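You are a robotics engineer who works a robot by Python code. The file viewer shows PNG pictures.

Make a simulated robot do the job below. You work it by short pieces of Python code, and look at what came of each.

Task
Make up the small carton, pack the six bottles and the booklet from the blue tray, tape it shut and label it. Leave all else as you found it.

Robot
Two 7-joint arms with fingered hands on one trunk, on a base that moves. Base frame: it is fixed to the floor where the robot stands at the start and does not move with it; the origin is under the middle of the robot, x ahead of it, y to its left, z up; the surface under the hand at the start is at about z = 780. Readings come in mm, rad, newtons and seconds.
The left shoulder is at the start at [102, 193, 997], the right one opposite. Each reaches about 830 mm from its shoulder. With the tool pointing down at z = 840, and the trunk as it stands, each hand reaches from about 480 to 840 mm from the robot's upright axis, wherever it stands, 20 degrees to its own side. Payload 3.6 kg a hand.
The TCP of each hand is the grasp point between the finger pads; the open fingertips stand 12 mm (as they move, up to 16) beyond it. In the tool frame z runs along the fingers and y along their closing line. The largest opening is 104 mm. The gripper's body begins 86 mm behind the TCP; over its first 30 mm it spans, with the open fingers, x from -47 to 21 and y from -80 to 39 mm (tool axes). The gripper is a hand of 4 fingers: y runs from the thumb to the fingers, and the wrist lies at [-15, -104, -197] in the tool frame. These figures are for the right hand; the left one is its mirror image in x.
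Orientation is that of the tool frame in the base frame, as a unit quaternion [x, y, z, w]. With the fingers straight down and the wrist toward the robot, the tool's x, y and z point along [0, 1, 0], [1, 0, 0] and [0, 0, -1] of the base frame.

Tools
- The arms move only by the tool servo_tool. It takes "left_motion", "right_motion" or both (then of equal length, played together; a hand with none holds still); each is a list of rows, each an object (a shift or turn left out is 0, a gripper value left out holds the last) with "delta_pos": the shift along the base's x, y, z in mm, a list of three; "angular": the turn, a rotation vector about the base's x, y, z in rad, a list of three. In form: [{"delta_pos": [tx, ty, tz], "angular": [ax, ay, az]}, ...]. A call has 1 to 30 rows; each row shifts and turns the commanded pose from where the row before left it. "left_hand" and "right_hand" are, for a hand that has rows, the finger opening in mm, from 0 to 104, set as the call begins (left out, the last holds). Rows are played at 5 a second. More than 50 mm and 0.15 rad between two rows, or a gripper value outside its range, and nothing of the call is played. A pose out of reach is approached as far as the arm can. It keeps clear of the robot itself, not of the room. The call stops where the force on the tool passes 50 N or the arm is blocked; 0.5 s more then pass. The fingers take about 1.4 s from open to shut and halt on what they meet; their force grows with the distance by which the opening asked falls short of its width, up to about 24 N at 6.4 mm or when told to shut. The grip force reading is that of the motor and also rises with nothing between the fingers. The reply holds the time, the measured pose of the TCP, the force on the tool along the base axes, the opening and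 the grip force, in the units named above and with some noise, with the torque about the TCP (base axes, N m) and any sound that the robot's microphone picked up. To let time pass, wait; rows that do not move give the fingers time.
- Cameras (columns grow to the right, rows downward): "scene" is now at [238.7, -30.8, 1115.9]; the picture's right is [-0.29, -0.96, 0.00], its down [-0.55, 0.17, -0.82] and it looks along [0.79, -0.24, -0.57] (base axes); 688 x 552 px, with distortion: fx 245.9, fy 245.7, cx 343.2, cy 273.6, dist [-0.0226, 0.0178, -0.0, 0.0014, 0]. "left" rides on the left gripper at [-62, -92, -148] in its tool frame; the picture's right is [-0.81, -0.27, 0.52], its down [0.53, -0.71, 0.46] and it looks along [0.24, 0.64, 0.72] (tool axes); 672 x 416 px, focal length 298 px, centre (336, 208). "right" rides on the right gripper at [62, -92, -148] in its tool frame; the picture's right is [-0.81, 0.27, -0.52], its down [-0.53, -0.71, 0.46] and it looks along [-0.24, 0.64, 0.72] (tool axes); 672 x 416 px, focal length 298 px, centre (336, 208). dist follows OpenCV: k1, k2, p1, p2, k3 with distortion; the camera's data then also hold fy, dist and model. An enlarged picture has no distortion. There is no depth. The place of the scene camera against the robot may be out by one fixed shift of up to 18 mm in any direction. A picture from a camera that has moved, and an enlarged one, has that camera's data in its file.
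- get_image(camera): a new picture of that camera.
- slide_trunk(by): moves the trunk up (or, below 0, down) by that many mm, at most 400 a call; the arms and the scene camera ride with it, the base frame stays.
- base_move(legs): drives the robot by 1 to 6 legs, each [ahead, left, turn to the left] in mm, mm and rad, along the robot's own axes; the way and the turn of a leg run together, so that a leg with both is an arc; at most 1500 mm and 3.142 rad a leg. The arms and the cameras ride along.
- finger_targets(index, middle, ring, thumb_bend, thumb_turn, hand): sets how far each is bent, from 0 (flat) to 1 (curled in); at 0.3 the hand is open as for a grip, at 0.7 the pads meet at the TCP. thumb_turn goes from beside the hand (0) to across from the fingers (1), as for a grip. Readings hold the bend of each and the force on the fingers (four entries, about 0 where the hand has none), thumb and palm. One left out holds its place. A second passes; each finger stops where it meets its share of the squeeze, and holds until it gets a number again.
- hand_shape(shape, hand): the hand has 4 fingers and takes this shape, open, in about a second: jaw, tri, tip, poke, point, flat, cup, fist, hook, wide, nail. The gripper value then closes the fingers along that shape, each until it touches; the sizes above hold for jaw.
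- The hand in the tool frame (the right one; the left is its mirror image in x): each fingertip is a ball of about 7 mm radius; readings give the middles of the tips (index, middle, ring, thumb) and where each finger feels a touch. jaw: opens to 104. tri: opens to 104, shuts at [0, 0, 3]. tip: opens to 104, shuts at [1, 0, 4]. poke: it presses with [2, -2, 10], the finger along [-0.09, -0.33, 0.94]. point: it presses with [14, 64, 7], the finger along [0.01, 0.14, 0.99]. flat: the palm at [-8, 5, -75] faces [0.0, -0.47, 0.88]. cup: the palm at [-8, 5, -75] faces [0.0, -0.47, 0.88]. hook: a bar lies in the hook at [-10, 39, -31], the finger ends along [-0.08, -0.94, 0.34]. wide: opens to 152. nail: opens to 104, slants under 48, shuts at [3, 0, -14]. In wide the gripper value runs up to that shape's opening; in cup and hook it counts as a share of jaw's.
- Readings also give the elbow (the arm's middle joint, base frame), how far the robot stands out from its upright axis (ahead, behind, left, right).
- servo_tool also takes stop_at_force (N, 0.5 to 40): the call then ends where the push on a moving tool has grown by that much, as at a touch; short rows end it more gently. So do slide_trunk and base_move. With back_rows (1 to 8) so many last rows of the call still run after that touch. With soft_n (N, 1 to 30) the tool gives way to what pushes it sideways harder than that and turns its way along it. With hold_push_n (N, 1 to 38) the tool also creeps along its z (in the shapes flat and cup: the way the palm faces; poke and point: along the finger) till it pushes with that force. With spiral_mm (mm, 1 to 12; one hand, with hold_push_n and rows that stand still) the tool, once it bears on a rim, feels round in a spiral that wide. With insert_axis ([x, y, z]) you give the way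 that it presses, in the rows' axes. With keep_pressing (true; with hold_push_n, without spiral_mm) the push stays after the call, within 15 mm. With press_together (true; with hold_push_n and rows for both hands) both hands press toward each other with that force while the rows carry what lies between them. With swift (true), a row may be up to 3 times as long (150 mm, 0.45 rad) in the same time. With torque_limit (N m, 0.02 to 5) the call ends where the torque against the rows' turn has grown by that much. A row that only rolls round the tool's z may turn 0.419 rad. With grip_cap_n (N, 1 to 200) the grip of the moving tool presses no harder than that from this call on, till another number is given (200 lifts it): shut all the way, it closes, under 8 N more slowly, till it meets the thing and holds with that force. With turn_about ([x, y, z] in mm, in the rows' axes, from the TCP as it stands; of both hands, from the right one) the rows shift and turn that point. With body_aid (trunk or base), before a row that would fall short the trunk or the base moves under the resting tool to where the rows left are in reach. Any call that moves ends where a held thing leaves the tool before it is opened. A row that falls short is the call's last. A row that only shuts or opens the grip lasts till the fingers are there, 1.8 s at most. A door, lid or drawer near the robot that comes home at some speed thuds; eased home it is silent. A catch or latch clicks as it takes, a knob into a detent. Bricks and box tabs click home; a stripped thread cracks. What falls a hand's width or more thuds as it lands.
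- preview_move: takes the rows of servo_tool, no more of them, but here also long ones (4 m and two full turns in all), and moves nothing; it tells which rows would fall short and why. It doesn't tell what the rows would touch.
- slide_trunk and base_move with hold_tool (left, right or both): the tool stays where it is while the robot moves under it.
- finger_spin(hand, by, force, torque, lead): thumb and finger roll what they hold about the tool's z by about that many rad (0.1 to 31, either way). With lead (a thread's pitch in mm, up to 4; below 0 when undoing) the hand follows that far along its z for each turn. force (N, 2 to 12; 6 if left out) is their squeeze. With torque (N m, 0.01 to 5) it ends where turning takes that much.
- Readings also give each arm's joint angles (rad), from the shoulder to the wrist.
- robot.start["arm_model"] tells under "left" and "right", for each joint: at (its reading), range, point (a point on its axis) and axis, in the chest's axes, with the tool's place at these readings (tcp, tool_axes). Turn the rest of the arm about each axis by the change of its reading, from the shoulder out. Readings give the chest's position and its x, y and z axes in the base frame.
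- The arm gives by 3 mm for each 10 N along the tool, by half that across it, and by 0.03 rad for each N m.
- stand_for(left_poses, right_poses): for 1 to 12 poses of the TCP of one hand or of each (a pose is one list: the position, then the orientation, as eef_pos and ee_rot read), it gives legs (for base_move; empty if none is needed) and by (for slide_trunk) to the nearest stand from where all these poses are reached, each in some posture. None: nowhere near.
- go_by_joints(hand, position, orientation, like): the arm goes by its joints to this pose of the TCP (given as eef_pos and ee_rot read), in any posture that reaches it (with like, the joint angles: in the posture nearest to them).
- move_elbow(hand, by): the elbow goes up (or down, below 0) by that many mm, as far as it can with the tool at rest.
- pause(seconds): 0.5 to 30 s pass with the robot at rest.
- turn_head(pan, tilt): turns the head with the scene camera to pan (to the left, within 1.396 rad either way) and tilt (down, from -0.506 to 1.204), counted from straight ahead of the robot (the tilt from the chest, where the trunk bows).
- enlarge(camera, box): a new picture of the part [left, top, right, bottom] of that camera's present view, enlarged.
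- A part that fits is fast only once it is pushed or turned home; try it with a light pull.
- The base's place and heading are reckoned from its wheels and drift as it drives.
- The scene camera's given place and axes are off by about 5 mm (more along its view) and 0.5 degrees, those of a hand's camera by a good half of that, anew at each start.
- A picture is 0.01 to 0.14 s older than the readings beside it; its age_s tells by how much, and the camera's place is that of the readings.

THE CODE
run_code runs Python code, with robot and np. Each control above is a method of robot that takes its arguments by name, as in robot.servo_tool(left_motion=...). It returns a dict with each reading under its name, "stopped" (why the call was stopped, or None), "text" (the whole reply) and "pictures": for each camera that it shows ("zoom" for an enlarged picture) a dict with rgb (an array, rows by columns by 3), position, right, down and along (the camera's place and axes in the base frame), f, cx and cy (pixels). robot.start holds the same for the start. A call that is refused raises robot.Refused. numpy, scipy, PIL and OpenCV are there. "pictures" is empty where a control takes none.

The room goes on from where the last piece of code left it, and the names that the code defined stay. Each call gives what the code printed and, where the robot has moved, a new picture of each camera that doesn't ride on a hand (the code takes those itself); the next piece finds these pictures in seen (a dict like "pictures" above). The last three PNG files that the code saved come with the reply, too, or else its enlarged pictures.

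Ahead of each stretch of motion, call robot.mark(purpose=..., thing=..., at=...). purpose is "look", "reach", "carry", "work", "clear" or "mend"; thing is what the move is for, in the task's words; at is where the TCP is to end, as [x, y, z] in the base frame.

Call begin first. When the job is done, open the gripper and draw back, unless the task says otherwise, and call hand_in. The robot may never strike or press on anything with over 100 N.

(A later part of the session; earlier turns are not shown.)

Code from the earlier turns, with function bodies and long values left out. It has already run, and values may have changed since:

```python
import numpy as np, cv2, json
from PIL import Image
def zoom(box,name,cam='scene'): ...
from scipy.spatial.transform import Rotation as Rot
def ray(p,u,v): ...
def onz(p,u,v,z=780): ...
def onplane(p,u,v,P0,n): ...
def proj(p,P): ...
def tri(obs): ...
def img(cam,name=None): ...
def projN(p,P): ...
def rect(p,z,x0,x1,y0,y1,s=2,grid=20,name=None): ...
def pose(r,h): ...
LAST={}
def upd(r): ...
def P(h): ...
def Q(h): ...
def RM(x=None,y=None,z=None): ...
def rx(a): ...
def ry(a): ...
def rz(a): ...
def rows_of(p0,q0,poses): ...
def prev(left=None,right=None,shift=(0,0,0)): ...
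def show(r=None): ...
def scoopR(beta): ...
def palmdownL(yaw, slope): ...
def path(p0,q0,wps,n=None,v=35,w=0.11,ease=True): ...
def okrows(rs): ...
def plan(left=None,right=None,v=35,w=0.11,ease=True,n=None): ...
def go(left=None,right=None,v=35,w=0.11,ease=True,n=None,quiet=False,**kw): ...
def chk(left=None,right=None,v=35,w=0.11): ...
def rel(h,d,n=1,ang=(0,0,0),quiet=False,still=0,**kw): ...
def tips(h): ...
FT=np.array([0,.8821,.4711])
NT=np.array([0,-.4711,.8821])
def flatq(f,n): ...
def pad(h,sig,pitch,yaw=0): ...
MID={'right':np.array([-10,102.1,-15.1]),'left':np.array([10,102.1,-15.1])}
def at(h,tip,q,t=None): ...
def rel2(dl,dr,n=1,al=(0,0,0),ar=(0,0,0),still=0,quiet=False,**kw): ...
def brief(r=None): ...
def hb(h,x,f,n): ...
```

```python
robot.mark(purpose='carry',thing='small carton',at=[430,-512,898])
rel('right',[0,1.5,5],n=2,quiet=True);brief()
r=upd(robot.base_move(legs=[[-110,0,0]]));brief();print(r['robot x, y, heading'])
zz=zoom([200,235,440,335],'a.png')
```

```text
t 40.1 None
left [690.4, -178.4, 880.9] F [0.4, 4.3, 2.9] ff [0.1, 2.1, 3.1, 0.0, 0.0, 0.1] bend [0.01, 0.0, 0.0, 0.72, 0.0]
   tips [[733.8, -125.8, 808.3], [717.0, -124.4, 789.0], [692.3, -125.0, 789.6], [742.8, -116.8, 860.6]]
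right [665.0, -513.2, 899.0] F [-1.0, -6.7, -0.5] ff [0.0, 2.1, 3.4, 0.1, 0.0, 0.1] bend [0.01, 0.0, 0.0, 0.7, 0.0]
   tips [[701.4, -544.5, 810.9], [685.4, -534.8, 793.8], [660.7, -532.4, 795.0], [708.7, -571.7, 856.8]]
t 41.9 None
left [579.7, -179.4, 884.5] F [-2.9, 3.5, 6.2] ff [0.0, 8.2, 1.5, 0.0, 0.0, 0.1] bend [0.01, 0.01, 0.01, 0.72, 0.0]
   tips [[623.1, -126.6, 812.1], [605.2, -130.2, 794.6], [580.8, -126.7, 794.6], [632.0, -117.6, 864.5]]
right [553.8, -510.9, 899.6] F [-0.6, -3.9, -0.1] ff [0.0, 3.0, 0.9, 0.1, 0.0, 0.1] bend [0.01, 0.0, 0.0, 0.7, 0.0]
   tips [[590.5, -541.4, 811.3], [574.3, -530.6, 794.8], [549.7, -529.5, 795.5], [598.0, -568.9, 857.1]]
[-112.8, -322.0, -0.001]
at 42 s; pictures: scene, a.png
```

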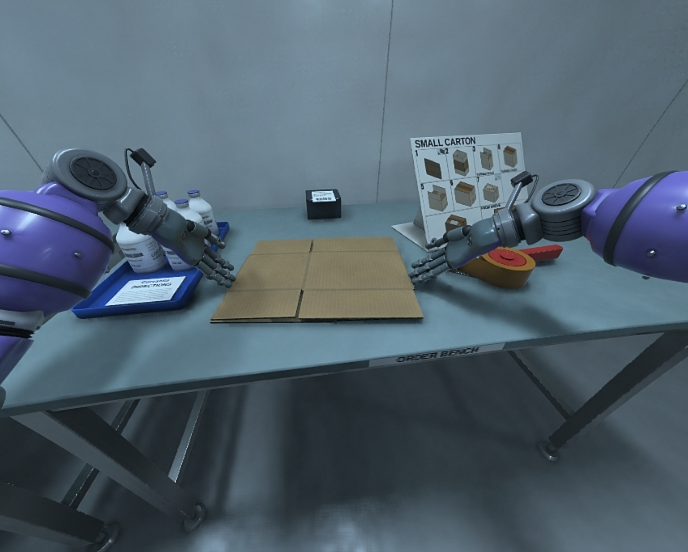

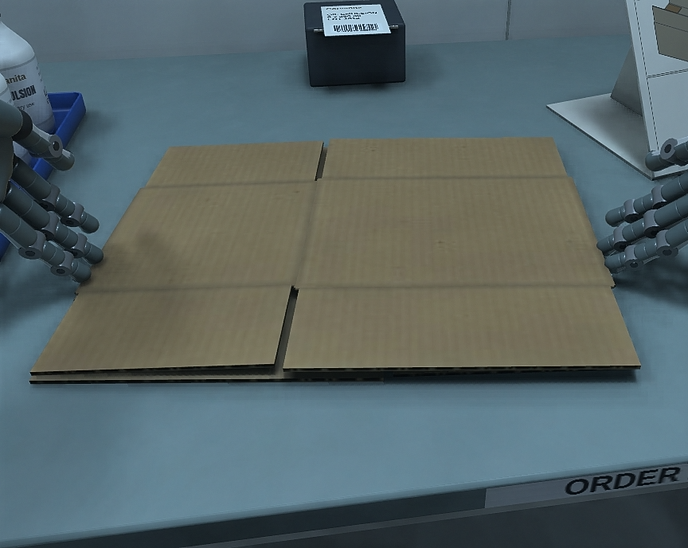

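```python
CMD={}
def sync(*hs):
    for h in hs or ('left','right'): CMD[h]=(P(h),Q(h))
sync()
CMD['left']=(np.array([577.5,-180.2,879.0]),Q('left'))
CMD['right']=(P('right')+[0,2.5,0],Q('right'))
def plan(left=None,right=None,v=35,w=0.11,ease=True,n=None):
    W={h:x for h,x in(('left',left),('right',right)) if x}
    if n is None: n=max(len(path(*CMD[h],x,v=v,w=w,ease=ease)) for h,x in W.items())
    while True:
        D={h:path(*CMD[h],x,n=n,v=v,w=w,ease=ease) for h,x in W.items()}
        R={h:rows_of(*CMD[h],d) for h,d in D.items()}
        if all(okrows(a) for a in R.values()): return R,n,D
        n+=1
def play(D,still=0,quiet=False,**kw):
    D={h:list(d)+[d[-1]]*still for h,d in D.items()}
    n=len(next(iter(D.values())))
    for i in range(0,n,30):
        R={h:rows_of(*CMD[h],d[i:i+30]) for h,d in D.items()}
        r=upd(robot.servo_tool(**{h+'_motion':a for h,a in R.items()},**kw))
        for h,d in D.items(): CMD[h]=(np.array(d[i:i+30][-1][0],float),d[i:i+30][-1][1])
        if r['stopped']:
            for h,d in D.items():
                # commanded pose lies on the path, as far along as the tool got
                pts=[np.array(x[0]) for x in d[max(i-1,0):i+30]]
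                CMD[h]=(P(h),Q(h))
            break
    for l in r['text'].split('\n'):
        if not l.startswith(('left_','right_','t:','trunk travel','robot x','stands out','chest ','head pan','left joints allow','right joints allow')): print('  >>',l)
    if not quiet: brief(r)
    return r
def go(left=None,right=None,v=35,w=0.11,ease=True,n=None,still=0,quiet=False,**kw):
    R,n,D=plan(left,right,v,w,ease,n)
    return play(D,still,quiet,**kw)
def chk(left=None,right=None,v=35,w=0.11,full=False):
    R,n,D=plan(left,right,v,w)
    if n>30: R={h:rows_of(*CMD[h],path(*CMD[h],x,n=30,v=v,w=w)) for h,x in(('left',left),('right',right)) if x}
    r=robot.preview_move(**{h+'_motion':a for h,a in R.items()}); print(n,'rows:',' | '.join(l for l in r['text'].split('\n') if full or 'fingertips' not in l)); return r
def sh(h,d,rot=None,about=None):
    p,q=CMD[h]
    if rot is None: return (p+np.array(d,float),q)
    c=p if about is None else np.array(about,float)
    return (c+rot.apply(p-c)+np.array(d,float),rot*q)
MID['left']=np.array([10.5,104.0,-20.0]);MID['right']=np.array([-10,104.0,-20.0])
print([ (h,LAST[h+'_fingertips']) for h in('left','right')])
```

```text
[('left', [[-12.4, 95.8, -24.2], [10.7, 103.6, -17.5], [33.3, 95.9, -23.4], [-40.2, 55.8, -47.2]]), ('right', [[12.0, 96.6, -24.3], [-11.0, 106.4, -18.9], [-33.3, 97.5, -24.1], [41.1, 57.1, -46.6]])]
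at 42 s; pictures: none, as the robot has not moved
```

```python
MID['left']=np.array([11,106.0,-18.8]);MID['right']=np.array([-11,106.3,-19.0])
def mid(h,cmd=False):
    p,q=CMD[h] if cmd else (P(h),Q(h))
    return p+q.apply(MID[h])
print(mid('left'),mid('left',True),mid('right'),mid('right',True))
robot.mark(purpose='mend',thing='small carton',at=[595,-135,890])
qL2=pad('left',62,22,-4.8)
w=[at('left',[612,-116,795],pad('left',74,22,-4.8)),at('left',[622,-115,793],qL2),at('left',[622,-119,787],qL2)]
chk(left=w)
go(left=w,v=12,w=0.08,still=2,right=[sh('right',[0,-2.5,0]),sh('right',[8,-4,-4])])
zz=zoom([200,235,440,335],'a.png')
```

```text
[ 605.64 -128.19  792.77] [ 603.44 -128.99  787.27] [ 574.19 -530.72  794.85] [ 574.19 -528.22  794.85]
5 rows: every row is in reach
t 43.9 None
left [601.1, -135.5, 894.8] F [-0.1, 0.8, 0.3] ff [0.0, 0.1, 0.0, 0.0, 0.0, 0.1] bend [0.01, 0.0, 0.01, 0.72, 0.0]
   tips [[642.5, -109.8, 808.0], [624.0, -116.9, 790.7], [600.6, -114.7, 790.9], [653.0, -84.3, 854.2]]
right [561.2, -513.8, 894.4] F [-0.3, 0.4, 0.5] ff [0.0, 0.1, 0.0, 0.0, 0.1, 0.0] bend [0.01, 0.01, 0.0, 0.7, 0.0]
   tips [[597.7, -544.3, 806.1], [582.3, -534.4, 790.6], [557.0, -532.3, 790.3], [605.2, -571.8, 851.8]]
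at 44 s; pictures: scene, a.png
```

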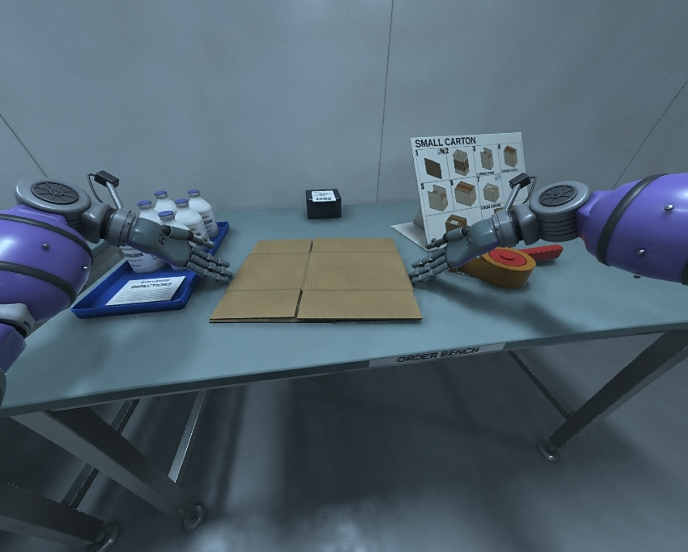

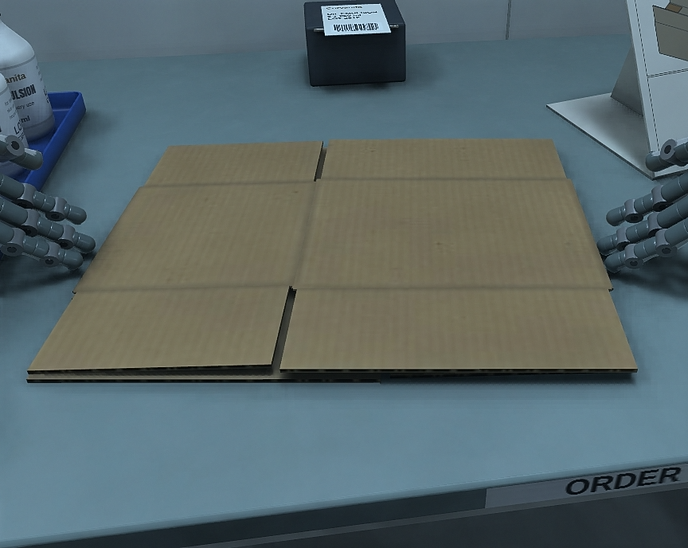

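```python
sync()
robot.mark(purpose='work',thing='small carton',at=[561,-495,915])
go(left=[sh('left',[0,-3,-2]),sh('left',[0,-3,-8])],right=[sh('right',[0,3,1]),sh('right',[0,6,1])],n=3,still=2)
go(right=[sh('right',[0,8,0])],n=4,still=2)
zz=zoom([200,235,440,335],'a.png')
```

```text
t 45.5 None
left [598.6, -138.8, 890.6] F [-1.3, 0.5, 5.4] ff [0.0, 5.1, 0.9, 0.0, 0.1, 0.0] bend [0.01, 0.01, 0.0, 0.72, 0.0]
   tips [[640.4, -112.5, 804.1], [623.1, -120.6, 787.9], [598.8, -119.2, 788.6], [650.6, -87.3, 850.6]]
right [560.7, -509.9, 897.1] F [0.5, -0.3, -0.1] ff [0.0, 0.4, 0.0, 0.0, 0.1, 0.0] bend [0.01, 0.0, 0.0, 0.7, 0.0]
   tips [[597.5, -540.7, 809.0], [581.6, -530.0, 792.9], [556.9, -528.6, 793.0], [604.8, -568.1, 854.8]]
t 47.2 None
left [601.7, -137.9, 892.3] F [-1.7, 0.2, 8.8] ff [0.0, 8.7, 2.3, 0.0, 0.0, 0.0] bend [0.01, 0.0, 0.0, 0.72, 0.0]
   tips [[643.7, -111.7, 805.9], [625.6, -119.6, 787.7], [602.2, -110.0, 787.1], [653.9, -86.5, 852.4]]
right [561.9, -504.0, 895.3] F [0.0, -4.3, -0.4] ff [0.0, 2.1, 2.4, 0.0, 0.0, 0.0] bend [0.01, 0.0, 0.0, 0.7, 0.0]
   tips [[598.1, -535.9, 807.4], [582.5, -526.6, 791.2], [557.5, -523.9, 791.5], [605.5, -562.9, 853.5]]
at 47 s; pictures: scene, a.png
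```

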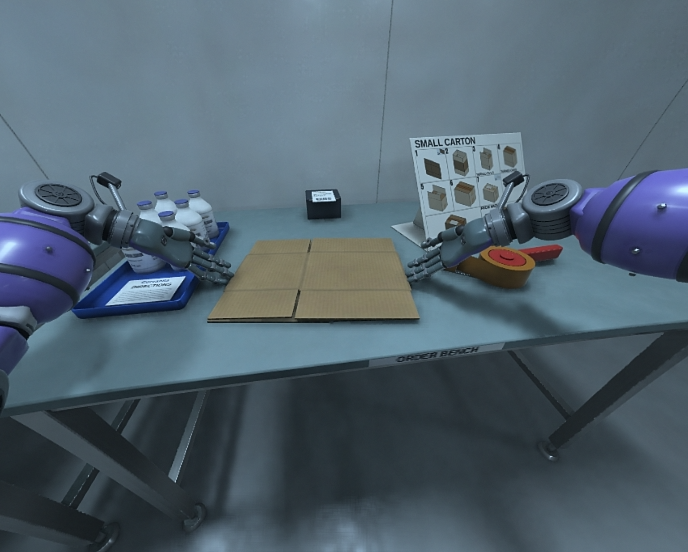

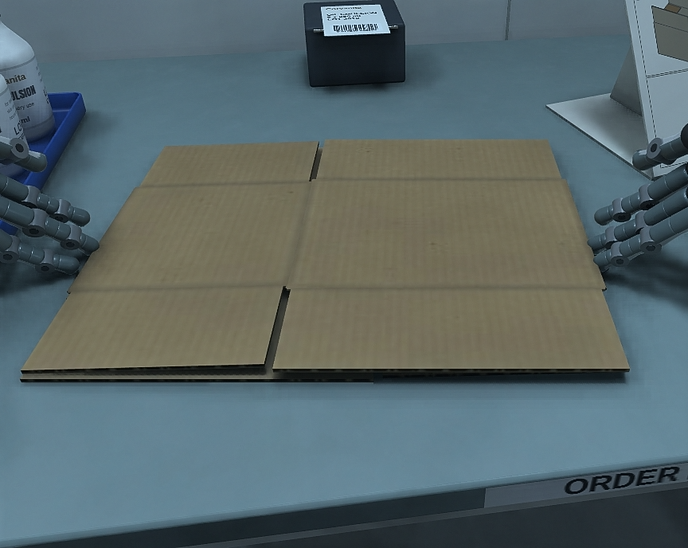

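```python
print(LAST['left_fingertips'],LAST['right_fingertips'])
go(right=[sh('right',[0,3,12]),sh('right',[0,7,30])],n=6,still=2)
print(LAST['left_fingertips'],LAST['right_fingertips'])
zz=zoom([200,225,440,335],'a.png')
```

```text
[[-12.4, 95.8, -24.2], [11.5, 106.7, -18.4], [32.6, 99.3, -30.2], [-40.2, 55.8, -47.2]] [[12.0, 96.6, -24.3], [-10.0, 106.2, -20.1], [-33.3, 97.5, -24.1], [41.1, 57.1, -46.6]]
t 49.3 None
left [600.6, -135.9, 893.2] F [-2.0, 5.2, 11.3] ff [0.1, 8.1, 4.9, 0.0, 0.0, 0.1] bend [0.01, 0.0, 0.02, 0.72, 0.0]
   tips [[642.3, -107.8, 807.3], [623.8, -113.5, 790.3], [601.0, -115.9, 793.8], [652.4, -83.4, 854.2]]
right [561.4, -496.8, 926.5] F [-0.6, -6.0, -0.5] ff [0.0, 3.9, 1.6, 0.0, 0.0, 0.0] bend [0.01, 0.0, 0.0, 0.7, 0.0]
   tips [[597.9, -528.7, 838.6], [582.3, -519.0, 820.9], [558.0, -517.9, 821.0], [605.3, -555.5, 884.8]]
[[-12.4, 95.8, -24.2], [11.3, 105.3, -20.4], [31.6, 94.2, -20.3], [-40.2, 55.8, -47.2]] [[12.0, 96.6, -24.3], [-10.6, 107.6, -19.7], [-32.9, 99.4, -25.0], [41.1, 57.1, -46.6]]
at 49 s; pictures: scene, a.png
```

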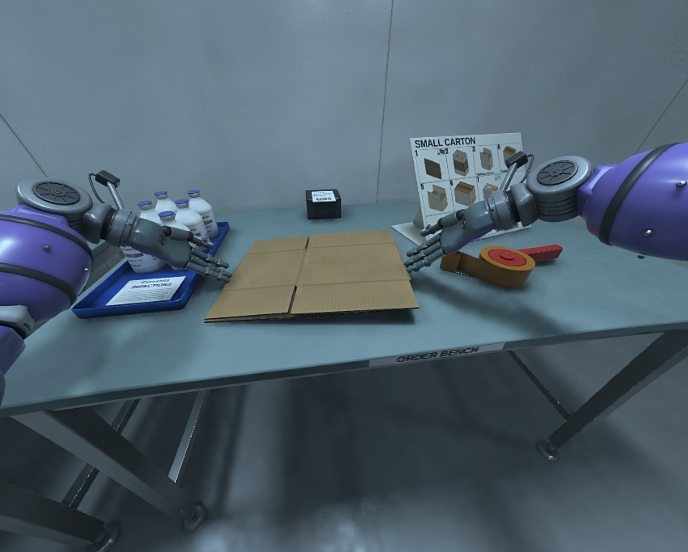

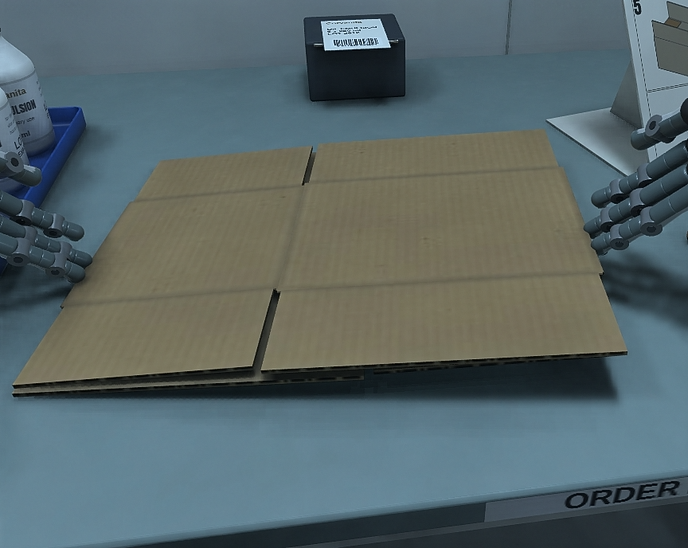

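```python
go(right=[sh('right',[0,10,3])],n=5,still=2)
zz=zoom([200,225,440,335],'a.png')
```

```text
t 51.2 None
left [600.7, -134.4, 893.0] F [-0.4, 8.9, 10.1] ff [0.1, 10.5, 5.6, 0.1, 0.0, 0.0] bend [0.01, 0.0, 0.0, 0.72, 0.0]
   tips [[642.6, -105.5, 807.4], [625.4, -112.4, 789.8], [602.6, -109.4, 790.6], [652.5, -81.5, 854.6]]
right [562.4, -490.1, 927.6] F [-0.8, -11.0, 0.9] ff [0.0, 6.6, 4.4, 0.1, 0.0, 0.1] bend [0.01, 0.0, 0.0, 0.7, 0.0]
   tips [[598.4, -523.9, 840.3], [582.8, -514.4, 822.4], [558.9, -512.6, 824.0], [605.7, -550.0, 886.9]]
at 51 s; pictures: scene, a.png
```

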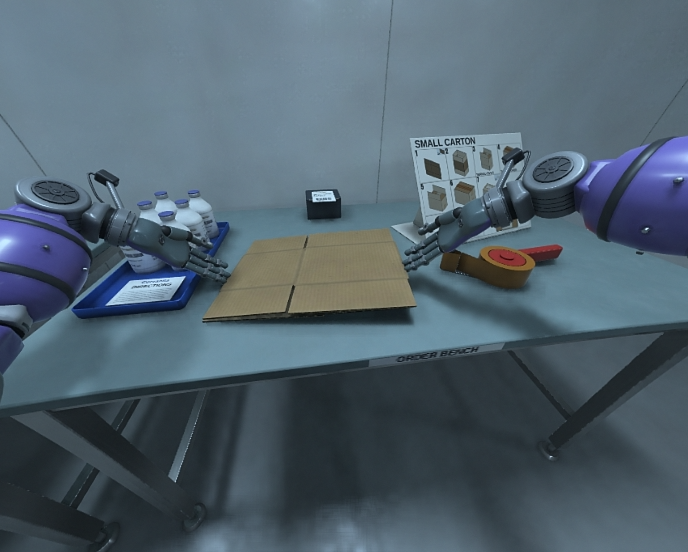

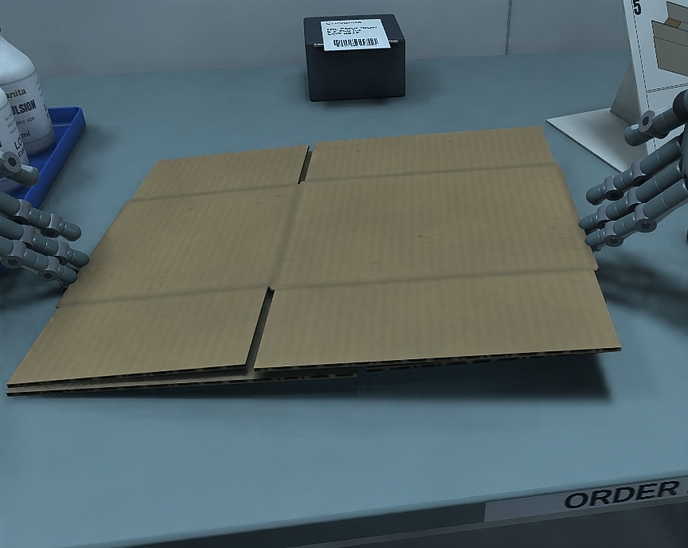

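```python
ax=np.array([0.9965,-0.084,0]);LF=np.array([625,-120,785.])
def swing(h,deg,d=(0,0,0)): return sh(h,d,Rot.from_rotvec(-np.radians(deg)*ax),LF)
w=[swing('right',5),swing('right',10,[0,2,-0.5])]
chk(right=w)
go(right=w,v=15,still=2)
go(right=[sh('right',[0.5,7,-2])],left=[sh('left',[-0.5,-5,0])],n=5,still=2)
zz=zoom([200,205,440,335],'a.png')
```

```text
2 rows: every row is in reach
t 53.3 None
left [600.8, -132.9, 891.1] F [0.2, 11.5, 10.2] ff [0.0, 9.7, 4.9, 0.0, 0.0, 0.0] bend [0.01, 0.0, 0.01, 0.72, 0.0]
   tips [[643.1, -103.3, 806.0], [625.6, -110.7, 788.3], [601.6, -109.4, 788.9], [652.8, -79.6, 853.4]]
right [564.9, -458.7, 990.1] F [-1.8, -13.4, 2.9] ff [0.0, 8.5, 4.7, 0.0, 0.1, 0.0] bend [0.01, 0.0, 0.0, 0.7, 0.0]
   tips [[600.2, -507.6, 909.9], [584.4, -501.5, 890.8], [560.1, -499.0, 891.7], [608.0, -524.9, 960.4]]
t 55.2 None
left [600.3, -134.9, 892.3] F [-0.3, 13.2, 11.4] ff [0.1, 11.1, 7.9, 0.1, 0.0, 0.2] bend [0.01, 0.0, 0.0, 0.72, 0.0]
   tips [[642.3, -104.1, 807.4], [625.0, -109.3, 788.7], [601.1, -108.0, 789.4], [652.1, -81.1, 855.2]]
right [565.8, -456.7, 988.0] F [-1.2, -17.7, 4.1] ff [0.1, 10.9, 7.6, 0.1, 0.0, 0.1] bend [0.01, 0.0, 0.0, 0.7, 0.0]
   tips [[600.7, -507.4, 908.8], [585.5, -503.1, 890.7], [561.1, -500.1, 890.1], [608.4, -523.8, 959.5]]
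at 55 s; pictures: scene, a.png
```

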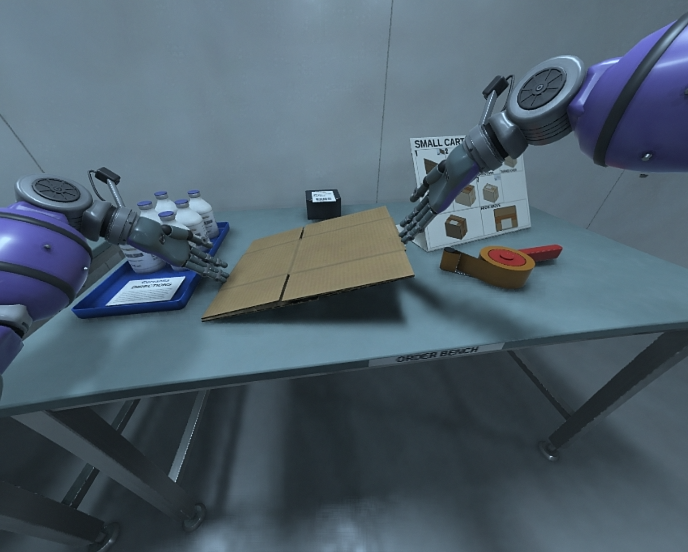

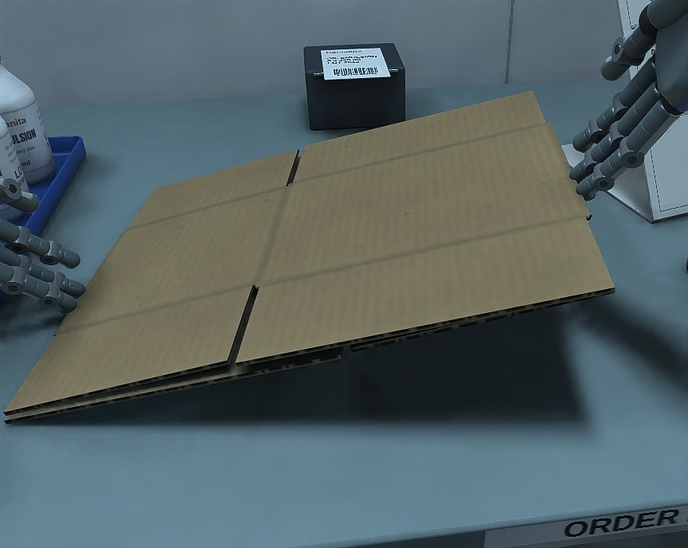

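```python
g1=zoom([265,280,335,325],'a.png')
g2=zoom([385,220,425,260],'b.png')
g3=zoom([195,255,245,325],'c.png')
```

```text
at 55 s; pictures: a.png, b.png, c.png
```

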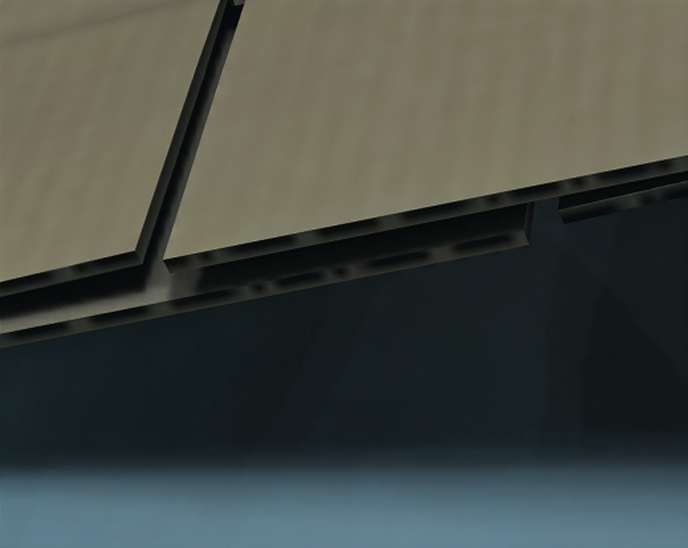

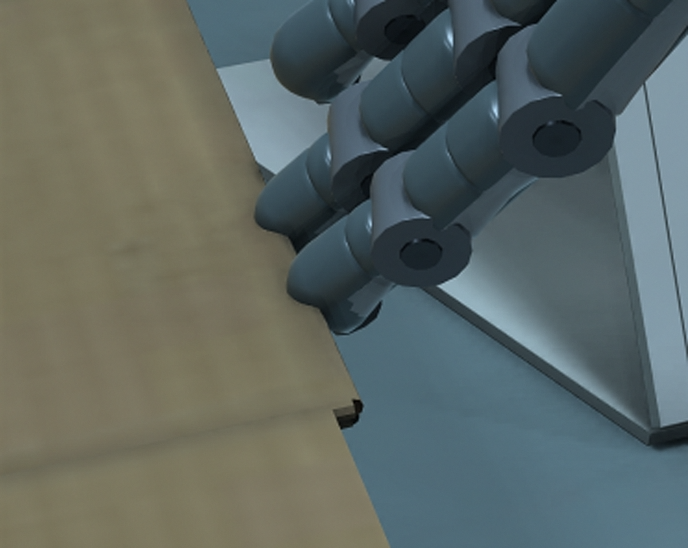

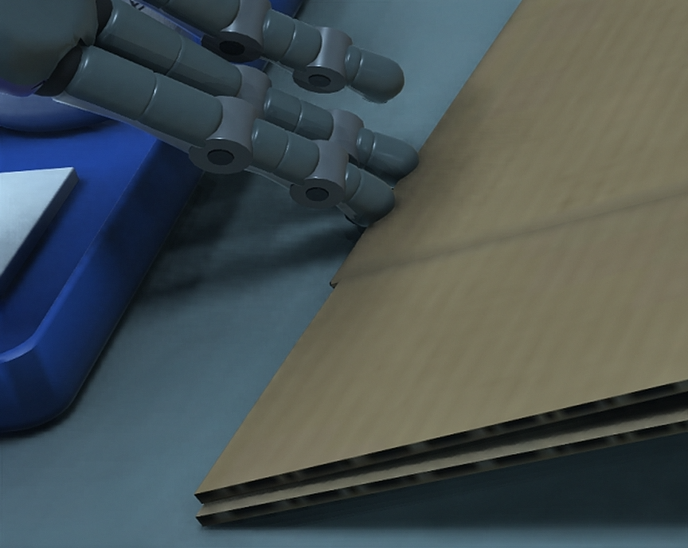

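```python
go(right=[sh('right',[1,16,-4.5])],n=10,still=3)
g1=zoom([200,205,440,335],'a.png')
```

```text
t 58.3 None
left [602.3, -132.0, 892.2] F [2.9, 19.4, 12.2] ff [0.1, 16.0, 11.8, 0.1, 0.0, 0.1] bend [0.01, 0.0, 0.0, 0.72, 0.0]
   tips [[645.0, -98.4, 808.8], [629.3, -103.8, 791.6], [604.3, -98.4, 787.8], [653.9, -76.6, 857.2]]
right [566.8, -444.5, 983.7] F [-2.5, -25.4, 7.3] ff [0.1, 15.1, 12.1, 0.0, 0.0, 0.1] bend [0.01, 0.0, 0.0, 0.7, 0.0]
   tips [[601.2, -497.7, 905.9], [586.2, -492.5, 887.6], [561.8, -488.5, 888.5], [608.9, -512.6, 957.1]]
at 58 s; pictures: scene, a.png
```

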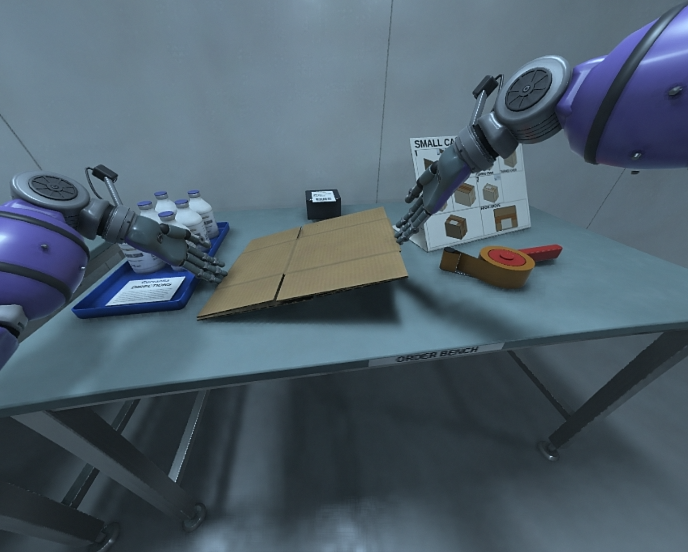

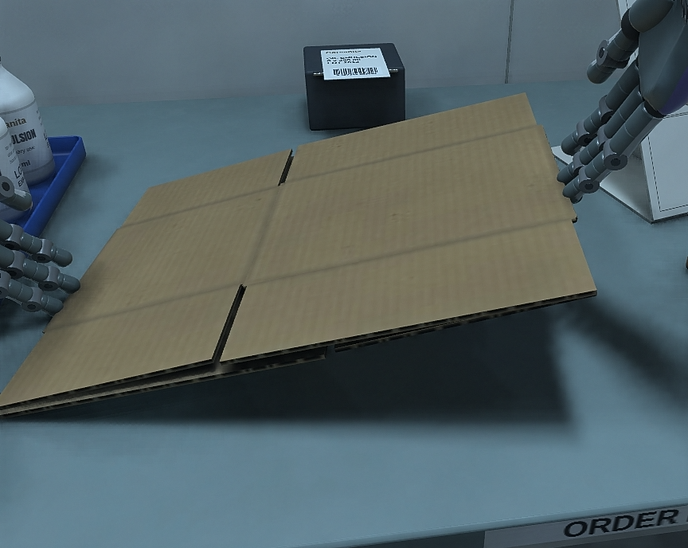

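```python
robot.mark(purpose='carry',thing='small carton',at=[562,-500,897])
go(right=[sh('right',[-2,-27,7.5])],left=[sh('left',[0.5,3,1])],n=5,still=1)
LF=np.array([625,-118,785.])
w=[swing('right',-7),swing('right',-14)]
go(right=w,v=20,still=1)
g1=zoom([190,225,440,335],'a.png')
```

```text
t 60.0 None
left [602.2, -132.5, 892.6] F [1.4, 15.6, 10.2] ff [0.0, 20.1, 10.3, 0.0, 0.0, 0.0] bend [0.01, 0.02, 0.02, 0.72, 0.0]
   tips [[644.7, -100.9, 808.3], [624.5, -110.8, 792.3], [602.5, -107.3, 792.9], [654.0, -78.1, 856.2]]
right [563.7, -461.4, 991.8] F [-0.8, -9.1, 2.2] ff [0.0, 9.2, 0.8, 0.0, 0.0, 0.1] bend [0.01, 0.04, 0.03, 0.7, 0.0]
   tips [[599.0, -509.9, 911.4], [582.0, -496.4, 898.0], [558.4, -496.0, 896.2], [606.7, -527.5, 961.7]]
t 61.9 None
left [599.8, -135.6, 893.6] F [-0.9, 8.3, 12.6] ff [0.0, 16.8, 4.5, 0.0, 0.1, 0.0] bend [0.01, 0.01, 0.0, 0.72, 0.0]
   tips [[641.9, -106.2, 808.3], [624.0, -113.5, 791.3], [600.7, -111.4, 791.9], [651.5, -82.3, 855.6]]
right [560.2, -499.5, 901.6] F [-0.9, -7.5, -1.4] ff [0.0, 6.5, 1.2, 0.0, 0.1, 0.0] bend [0.01, 0.0, 0.0, 0.7, 0.0]
   tips [[597.2, -526.8, 812.4], [581.1, -515.6, 795.4], [556.6, -514.4, 796.0], [604.0, -556.2, 857.0]]
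at 62 s; pictures: scene, a.png
```

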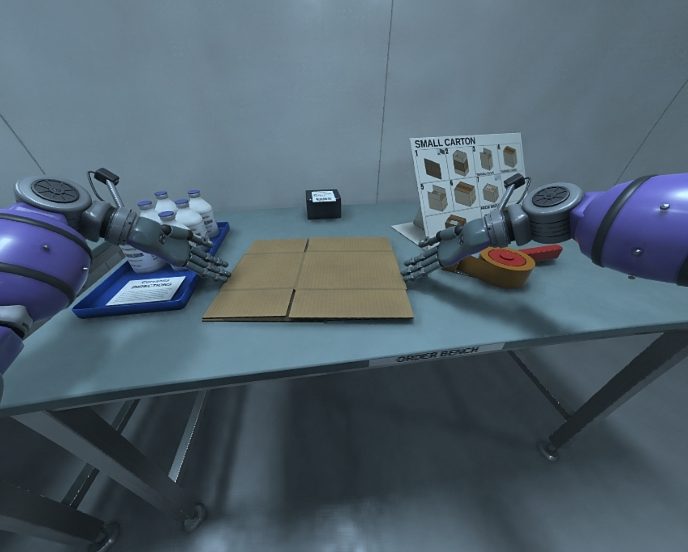

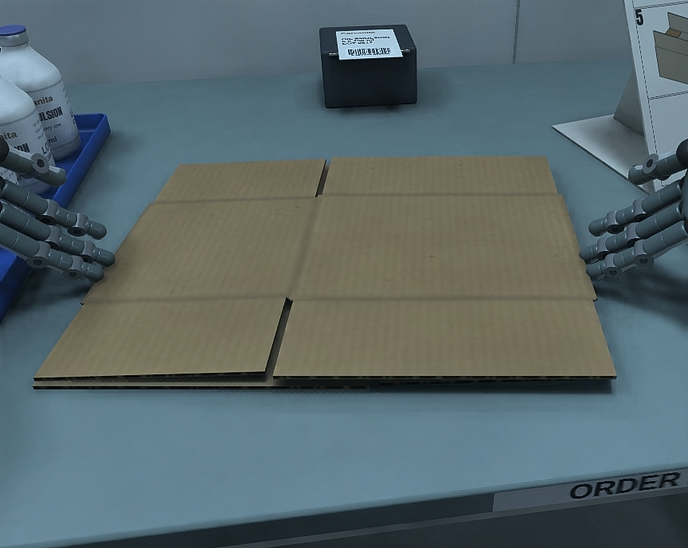

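```python
S4=img('scene')
g1=zoom([275,280,335,328],'a.png')
print(S4['position'],LAST['robot x, y, heading'])
zz=zoom([190,225,440,335],'b.png')
print('bottom near-left',onz(zz,34,388,780),'bottom slot',onz(zz,369,391,780),'top slot near',onz(zz,274,377,794),'top slot hinge',onz(zz,291,299,794),'right near',onz(zz,616,377,797),'far slot',onz(zz,318,196,794),onz(zz,328,158,794))
print('leftfold',onz(zz,82,303,786),onz(zz,156,203,786),'rightfold',onz(zz,597,299,796),onz(zz,561,195,796))
```

```text
[ 132.  -335.1 1114.8] [-113.0, -322.0, -0.001]
bottom near-left [ 486.86 -102.8   780.  ] bottom slot [ 460.9  -331.34  780.  ] top slot near [ 466.42 -268.65  794.  ] top slot hinge [ 550.91 -274.85  794.  ] right near [ 440.45 -494.97  797.  ] far slot [ 712.63 -291.16  794.  ] [ 795.58 -299.56  794.  ]
leftfold [ 572.78 -110.04  786.  ] [ 729.04 -132.4   786.  ] rightfold [ 524.59 -509.27  796.  ] [ 687.23 -525.77  796.  ]
at 62 s; pictures: a.png, b.png
```

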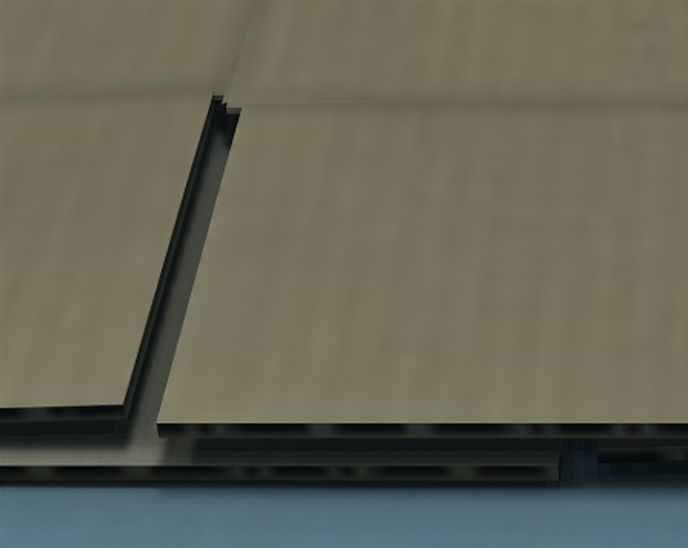

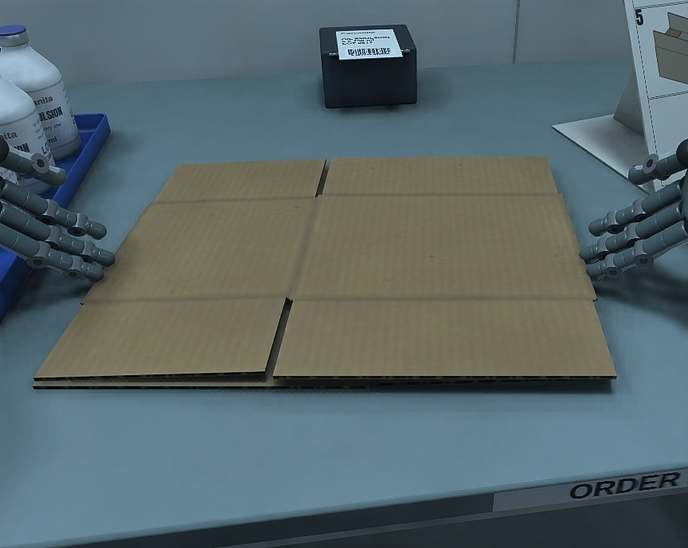

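```python
def overlay(p,pts,name,r=7,col=(255,0,0)):
    im=p['rgb'].copy()
    for X in pts:
        u,v=proj(p,X); d=(np.array(X)-p['position'])@p['along']
        cv2.circle(im,(int(round(u*8)),int(round(v*8))),max(8,int(8*r*p['f']/d)),col,1,cv2.LINE_AA,3)
    Image.fromarray(im).save(name)
za=zoom([180,230,250,290],'a.png');overlay(za,tips('left'),'a.png')
zb=zoom([390,230,460,290],'b.png');overlay(zb,tips('right'),'b.png')
def palmdown(yaw,slope,roll=0):
    R=rz(yaw)*ry(slope)*rx(roll)
    return flatq(R.apply([1,0,0]),R.apply([0,0,-1]))
qW=palmdown(-6.3,20)
wl=[at('left',[590,-120,850],pad('left',75,35,-10)),at('left',[470,-250,850],palmdown(-6,25,20)),at('left',[445,-300,792],qW),at('left',[530,-309,792],qW)]
qH=pad('right',62,22,-6.3)
wr=[at('right',[583,-525,825],qH),at('right',[620,-400,835],qH),at('right',[625,-345,805],qH)]
chk(left=wl,right=wr)
for p,q in wl: print(p,p+q.apply([15,-104,-197]))
```

```text
29 rows: every row is in reach
[ 543.3  -157.13  940.28] [ 454.3    18.42 1045.7 ]
[ 367.15 -226.71  825.71] [ 249.27 -243.06 1014.62]
[ 342.12 -299.71  758.44] [ 213.82 -270.45  938.81]
[ 427.12 -308.71  758.44] [ 298.82 -279.45  938.81]
at 62 s; pictures: scene, a.png, b.png
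```

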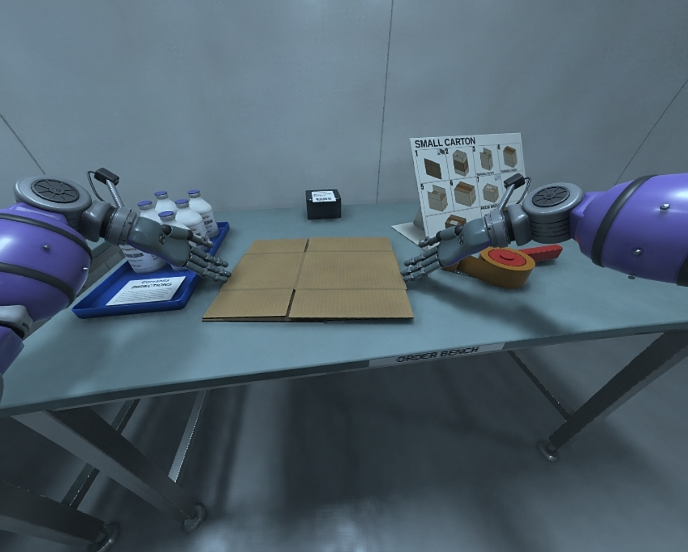

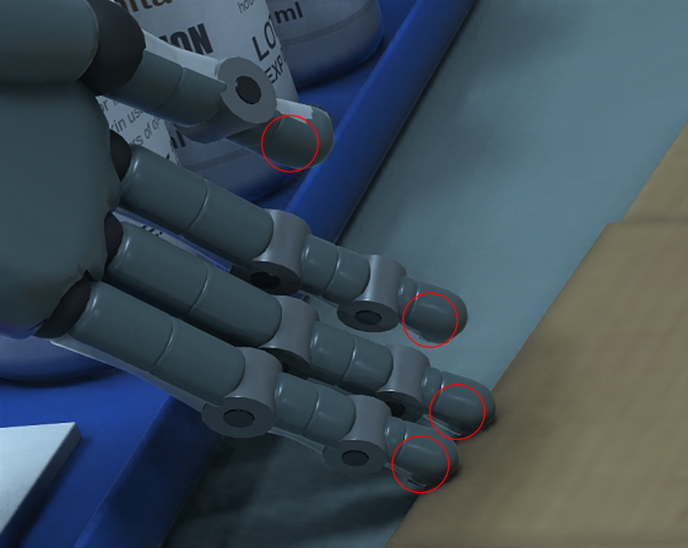

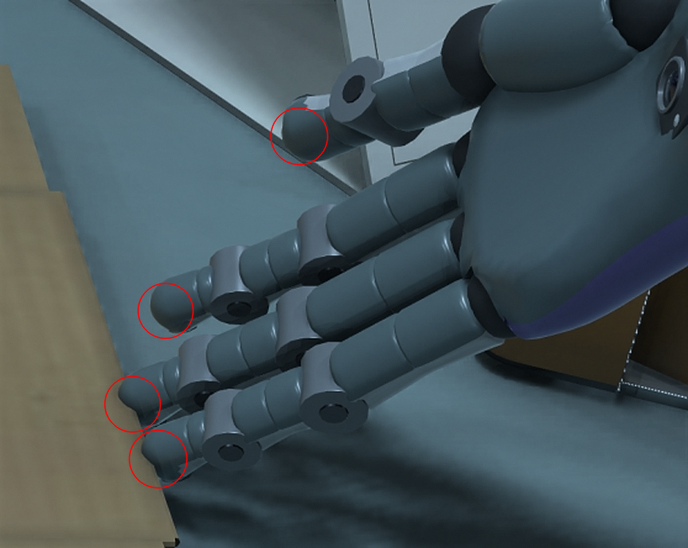

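```python
robot.mark(purpose='reach',thing='small carton',at=[340,-300,768])
go(left=[sh('left',[0,10,12])],right=[sh('right',[0,-16,2])],n=2,quiet=True)
wl=[at('left',[590,-120,850],pad('left',75,35,-10)),at('left',[470,-240,850],palmdown(-6,25,20)),at('left',[440,-298,803],qW)]
wr=[at('right',[586,-525,830],qH),at('right',[620,-400,835],qH),at('right',[625,-325,815],qH)]
go(left=wl,right=wr,v=35,w=0.12)
for h in('left','right'): print(CMD[h][0]-P(h),np.degrees((CMD[h][1]*Q(h).inv()).as_rotvec()))
sync()
L5=img('left','b.png');R5=img('right','c.png')
```

```text
>> right hand out of reach, approached as far as the arm can: row 24 (row 24: joint 2 at its end (1 is at the shoulder); short by 9.0 mm and 0.0 rad)
t 68.3 None
left [341.5, -280.8, 778.8] F [-0.3, -0.5, 0.9] ff [0.0, 0.1, 0.0, 0.1, 0.1, 0.0] bend [0.01, 0.0, 0.0, 0.72, 0.0]
   tips [[430.9, -306.8, 814.1], [444.9, -284.5, 811.6], [438.3, -262.8, 817.3], [385.0, -330.0, 830.2]]
right [607.5, -316.7, 925.3] F [0.3, -0.8, -0.4] ff [0.1, 0.0, 0.0, 0.0, 0.1, 0.0] bend [0.01, 0.0, 0.0, 0.7, 0.0]
   tips [[642.9, -350.3, 837.6], [626.5, -339.8, 822.0], [602.1, -338.0, 822.7], [649.9, -376.8, 884.0]]
[ -4.38 -16.91  -9.36] [-3.47 -0.44  0.94]
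[-1.73 14.11 -5.85] [0.22 0.07 0.04]
at 68 s; pictures: scene, b.png, c.png
```

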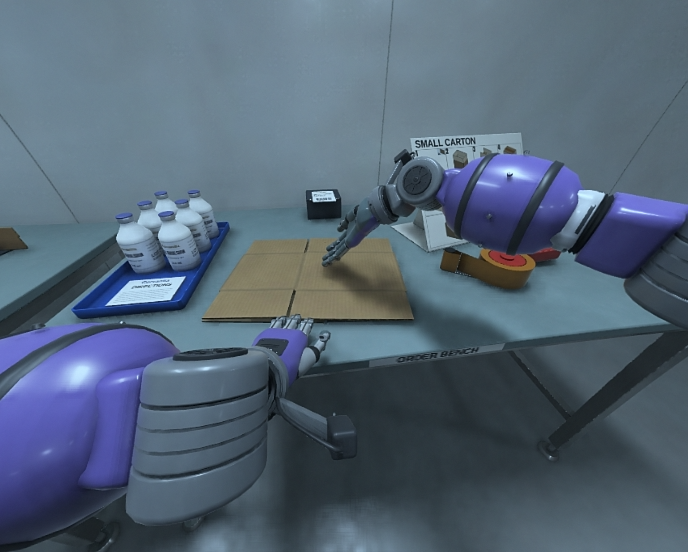

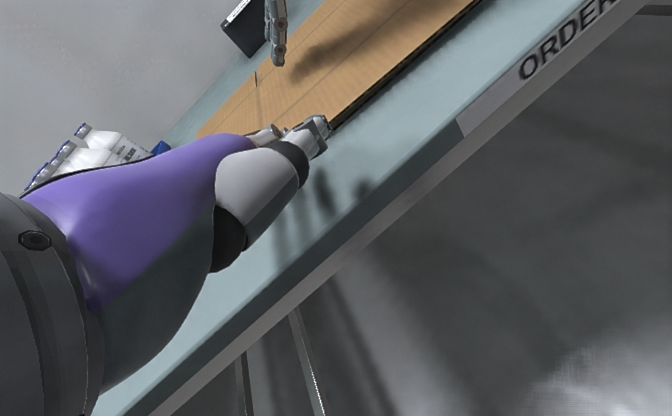

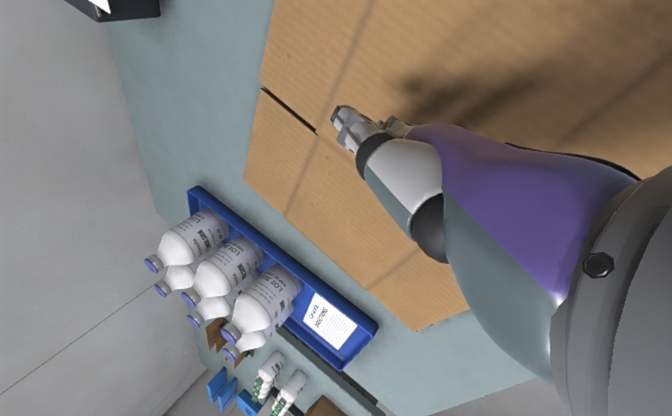

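```python
robot.mark(purpose='reach',thing='small carton',at=[345,-298,757])
go(left=[at('left',[446,-298,791],qW)],right=[at('right',[625,-335,803],qH)],v=10,quiet=True)
go(right=[sh('right',[0,0,-8])],n=3,still=2)
print(mid('left'),mid('left',True))
zz=zoom([260,285,340,345],'a.png')
```

```text
t 70.9 None
left [341.4, -298.4, 758.9] F [-0.2, -0.6, -0.4] ff [0.0, 0.0, 0.1, 0.1, 0.0, 0.0] bend [0.01, 0.0, 0.0, 0.72, 0.0]
   tips [[430.9, -320.8, 796.4], [444.6, -298.5, 792.6], [437.6, -276.6, 796.8], [385.2, -343.6, 813.7]]
right [604.7, -313.9, 903.5] F [-1.1, -1.0, 7.8] ff [0.0, 3.7, 4.3, 0.1, 0.0, 0.0] bend [0.01, 0.02, 0.01, 0.7, 0.0]
   tips [[640.0, -347.1, 815.6], [624.7, -336.4, 801.7], [601.6, -332.4, 801.8], [646.9, -374.0, 861.9]]
[ 444.28 -298.81  792.46] [ 446. -298.  791.]
at 71 s; pictures: scene, a.png
```

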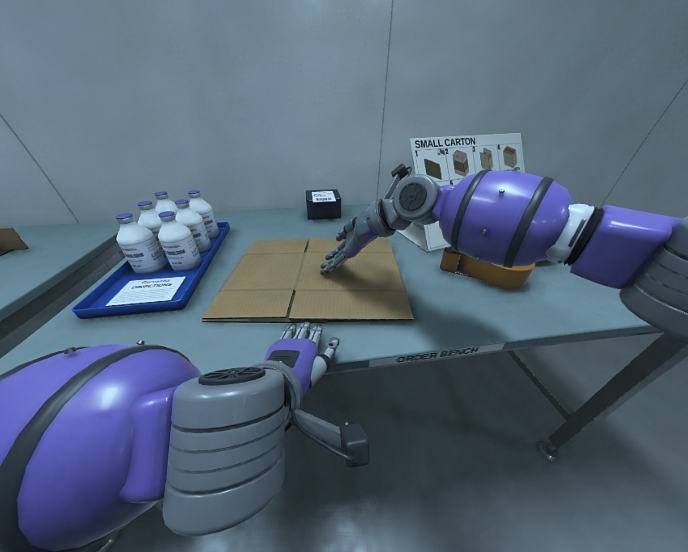

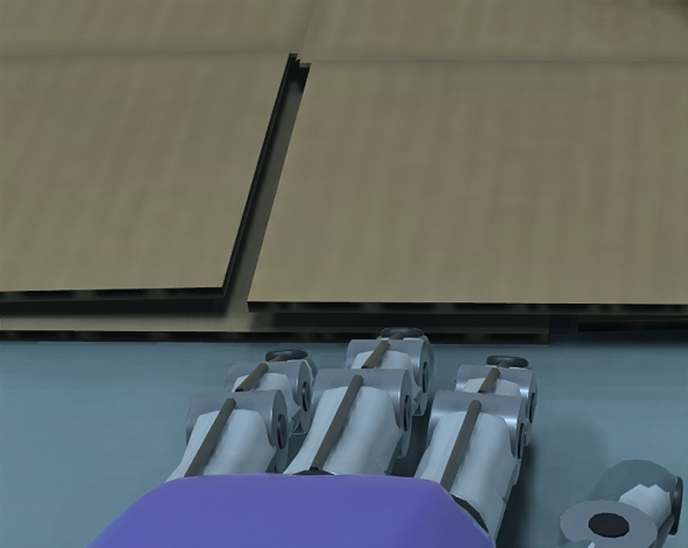

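```python
robot.mark(purpose='work',thing='small carton',at=[410,-306,760])
fw=rz(-6.3).apply([1,0,0])
go(left=[sh('left',4*fw+[0,-1,-4])],n=2,still=1,quiet=True); print(mid('left'),LAST['left_contact_force'])
go(left=[sh('left',16*fw)],n=8,ease=False,still=2,stop_at_force=3)
zz=zoom([260,285,340,345],'a.png')
```

```text
[ 450.08 -299.81  788.46] [-0.7, 0.0, -0.2]
  >> stopped in row 7 (left hand): the force on the tool changed by as much as was asked; the commanded pose now lies on the row's line, as far along as the tool got
t 73.8 stopped in row 7 (left hand): the force on the tool changed by as much as was asked; the commanded pose now lies on the row's line, as far along as the tool got
left [355.6, -300.4, 755.2] F [-2.2, 0.9, -0.6] ff [0.0, 2.1, 0.1, 0.0, 0.0, 0.0] bend [0.01, 0.01, 0.0, 0.72, 0.0]
   tips [[445.1, -322.6, 792.7], [458.8, -300.2, 788.9], [451.7, -278.3, 793.1], [399.5, -345.5, 810.0]]
right [605.5, -313.1, 907.2] F [-1.5, 0.4, 6.6] ff [0.1, 6.5, 0.0, 0.0, 0.0, 0.0] bend [0.01, 0.0, 0.01, 0.7, 0.0]
   tips [[642.4, -345.3, 819.6], [623.9, -339.2, 801.8], [603.3, -329.1, 805.7], [648.6, -372.6, 865.7]]
at 74 s; pictures: scene, a.png
```

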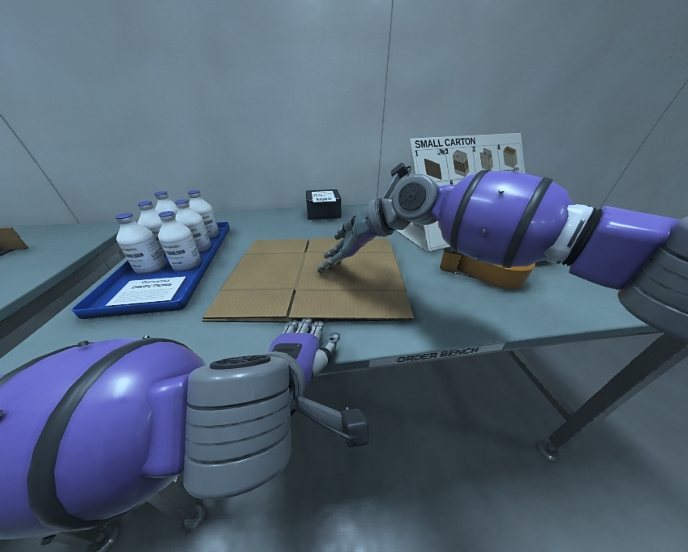

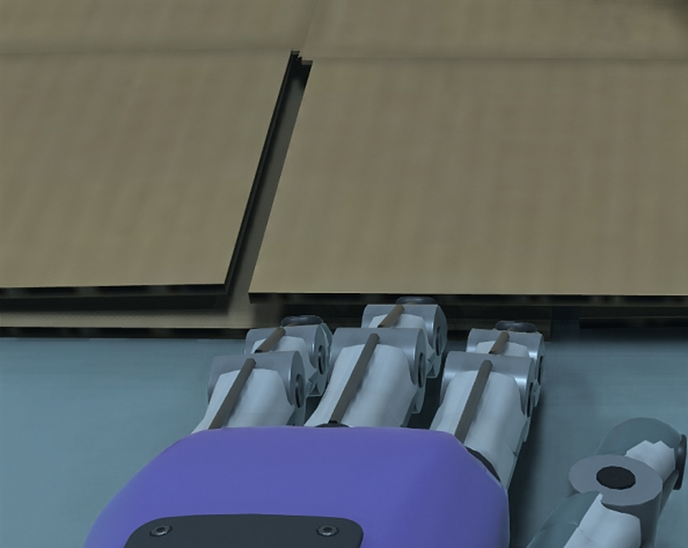

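```python
go(left=[sh('left',2.5*fw+[0,0,3]),sh('left',7*fw+[0,0,5])],n=4,ease=False,still=2)
zz=zoom([260,285,340,345],'a.png')
```

```text
t 75.6 None
left [362.3, -301.6, 760.4] F [-4.0, 1.3, -2.2] ff [0.0, 3.7, 0.1, 0.0, 0.0, 0.0] bend [0.01, 0.01, 0.0, 0.72, 0.0]
   tips [[451.8, -324.0, 797.9], [462.4, -301.7, 791.1], [458.5, -279.8, 798.3], [406.1, -346.8, 815.2]]
right [605.4, -313.3, 908.0] F [1.2, -0.1, 6.1] ff [0.0, 5.5, 0.0, 0.0, 0.0, 0.1] bend [0.01, 0.0, 0.01, 0.7, 0.0]
   tips [[642.8, -346.1, 820.8], [629.5, -338.2, 802.5], [603.4, -330.5, 807.2], [648.7, -373.1, 867.1]]
at 76 s; pictures: scene, a.png
```

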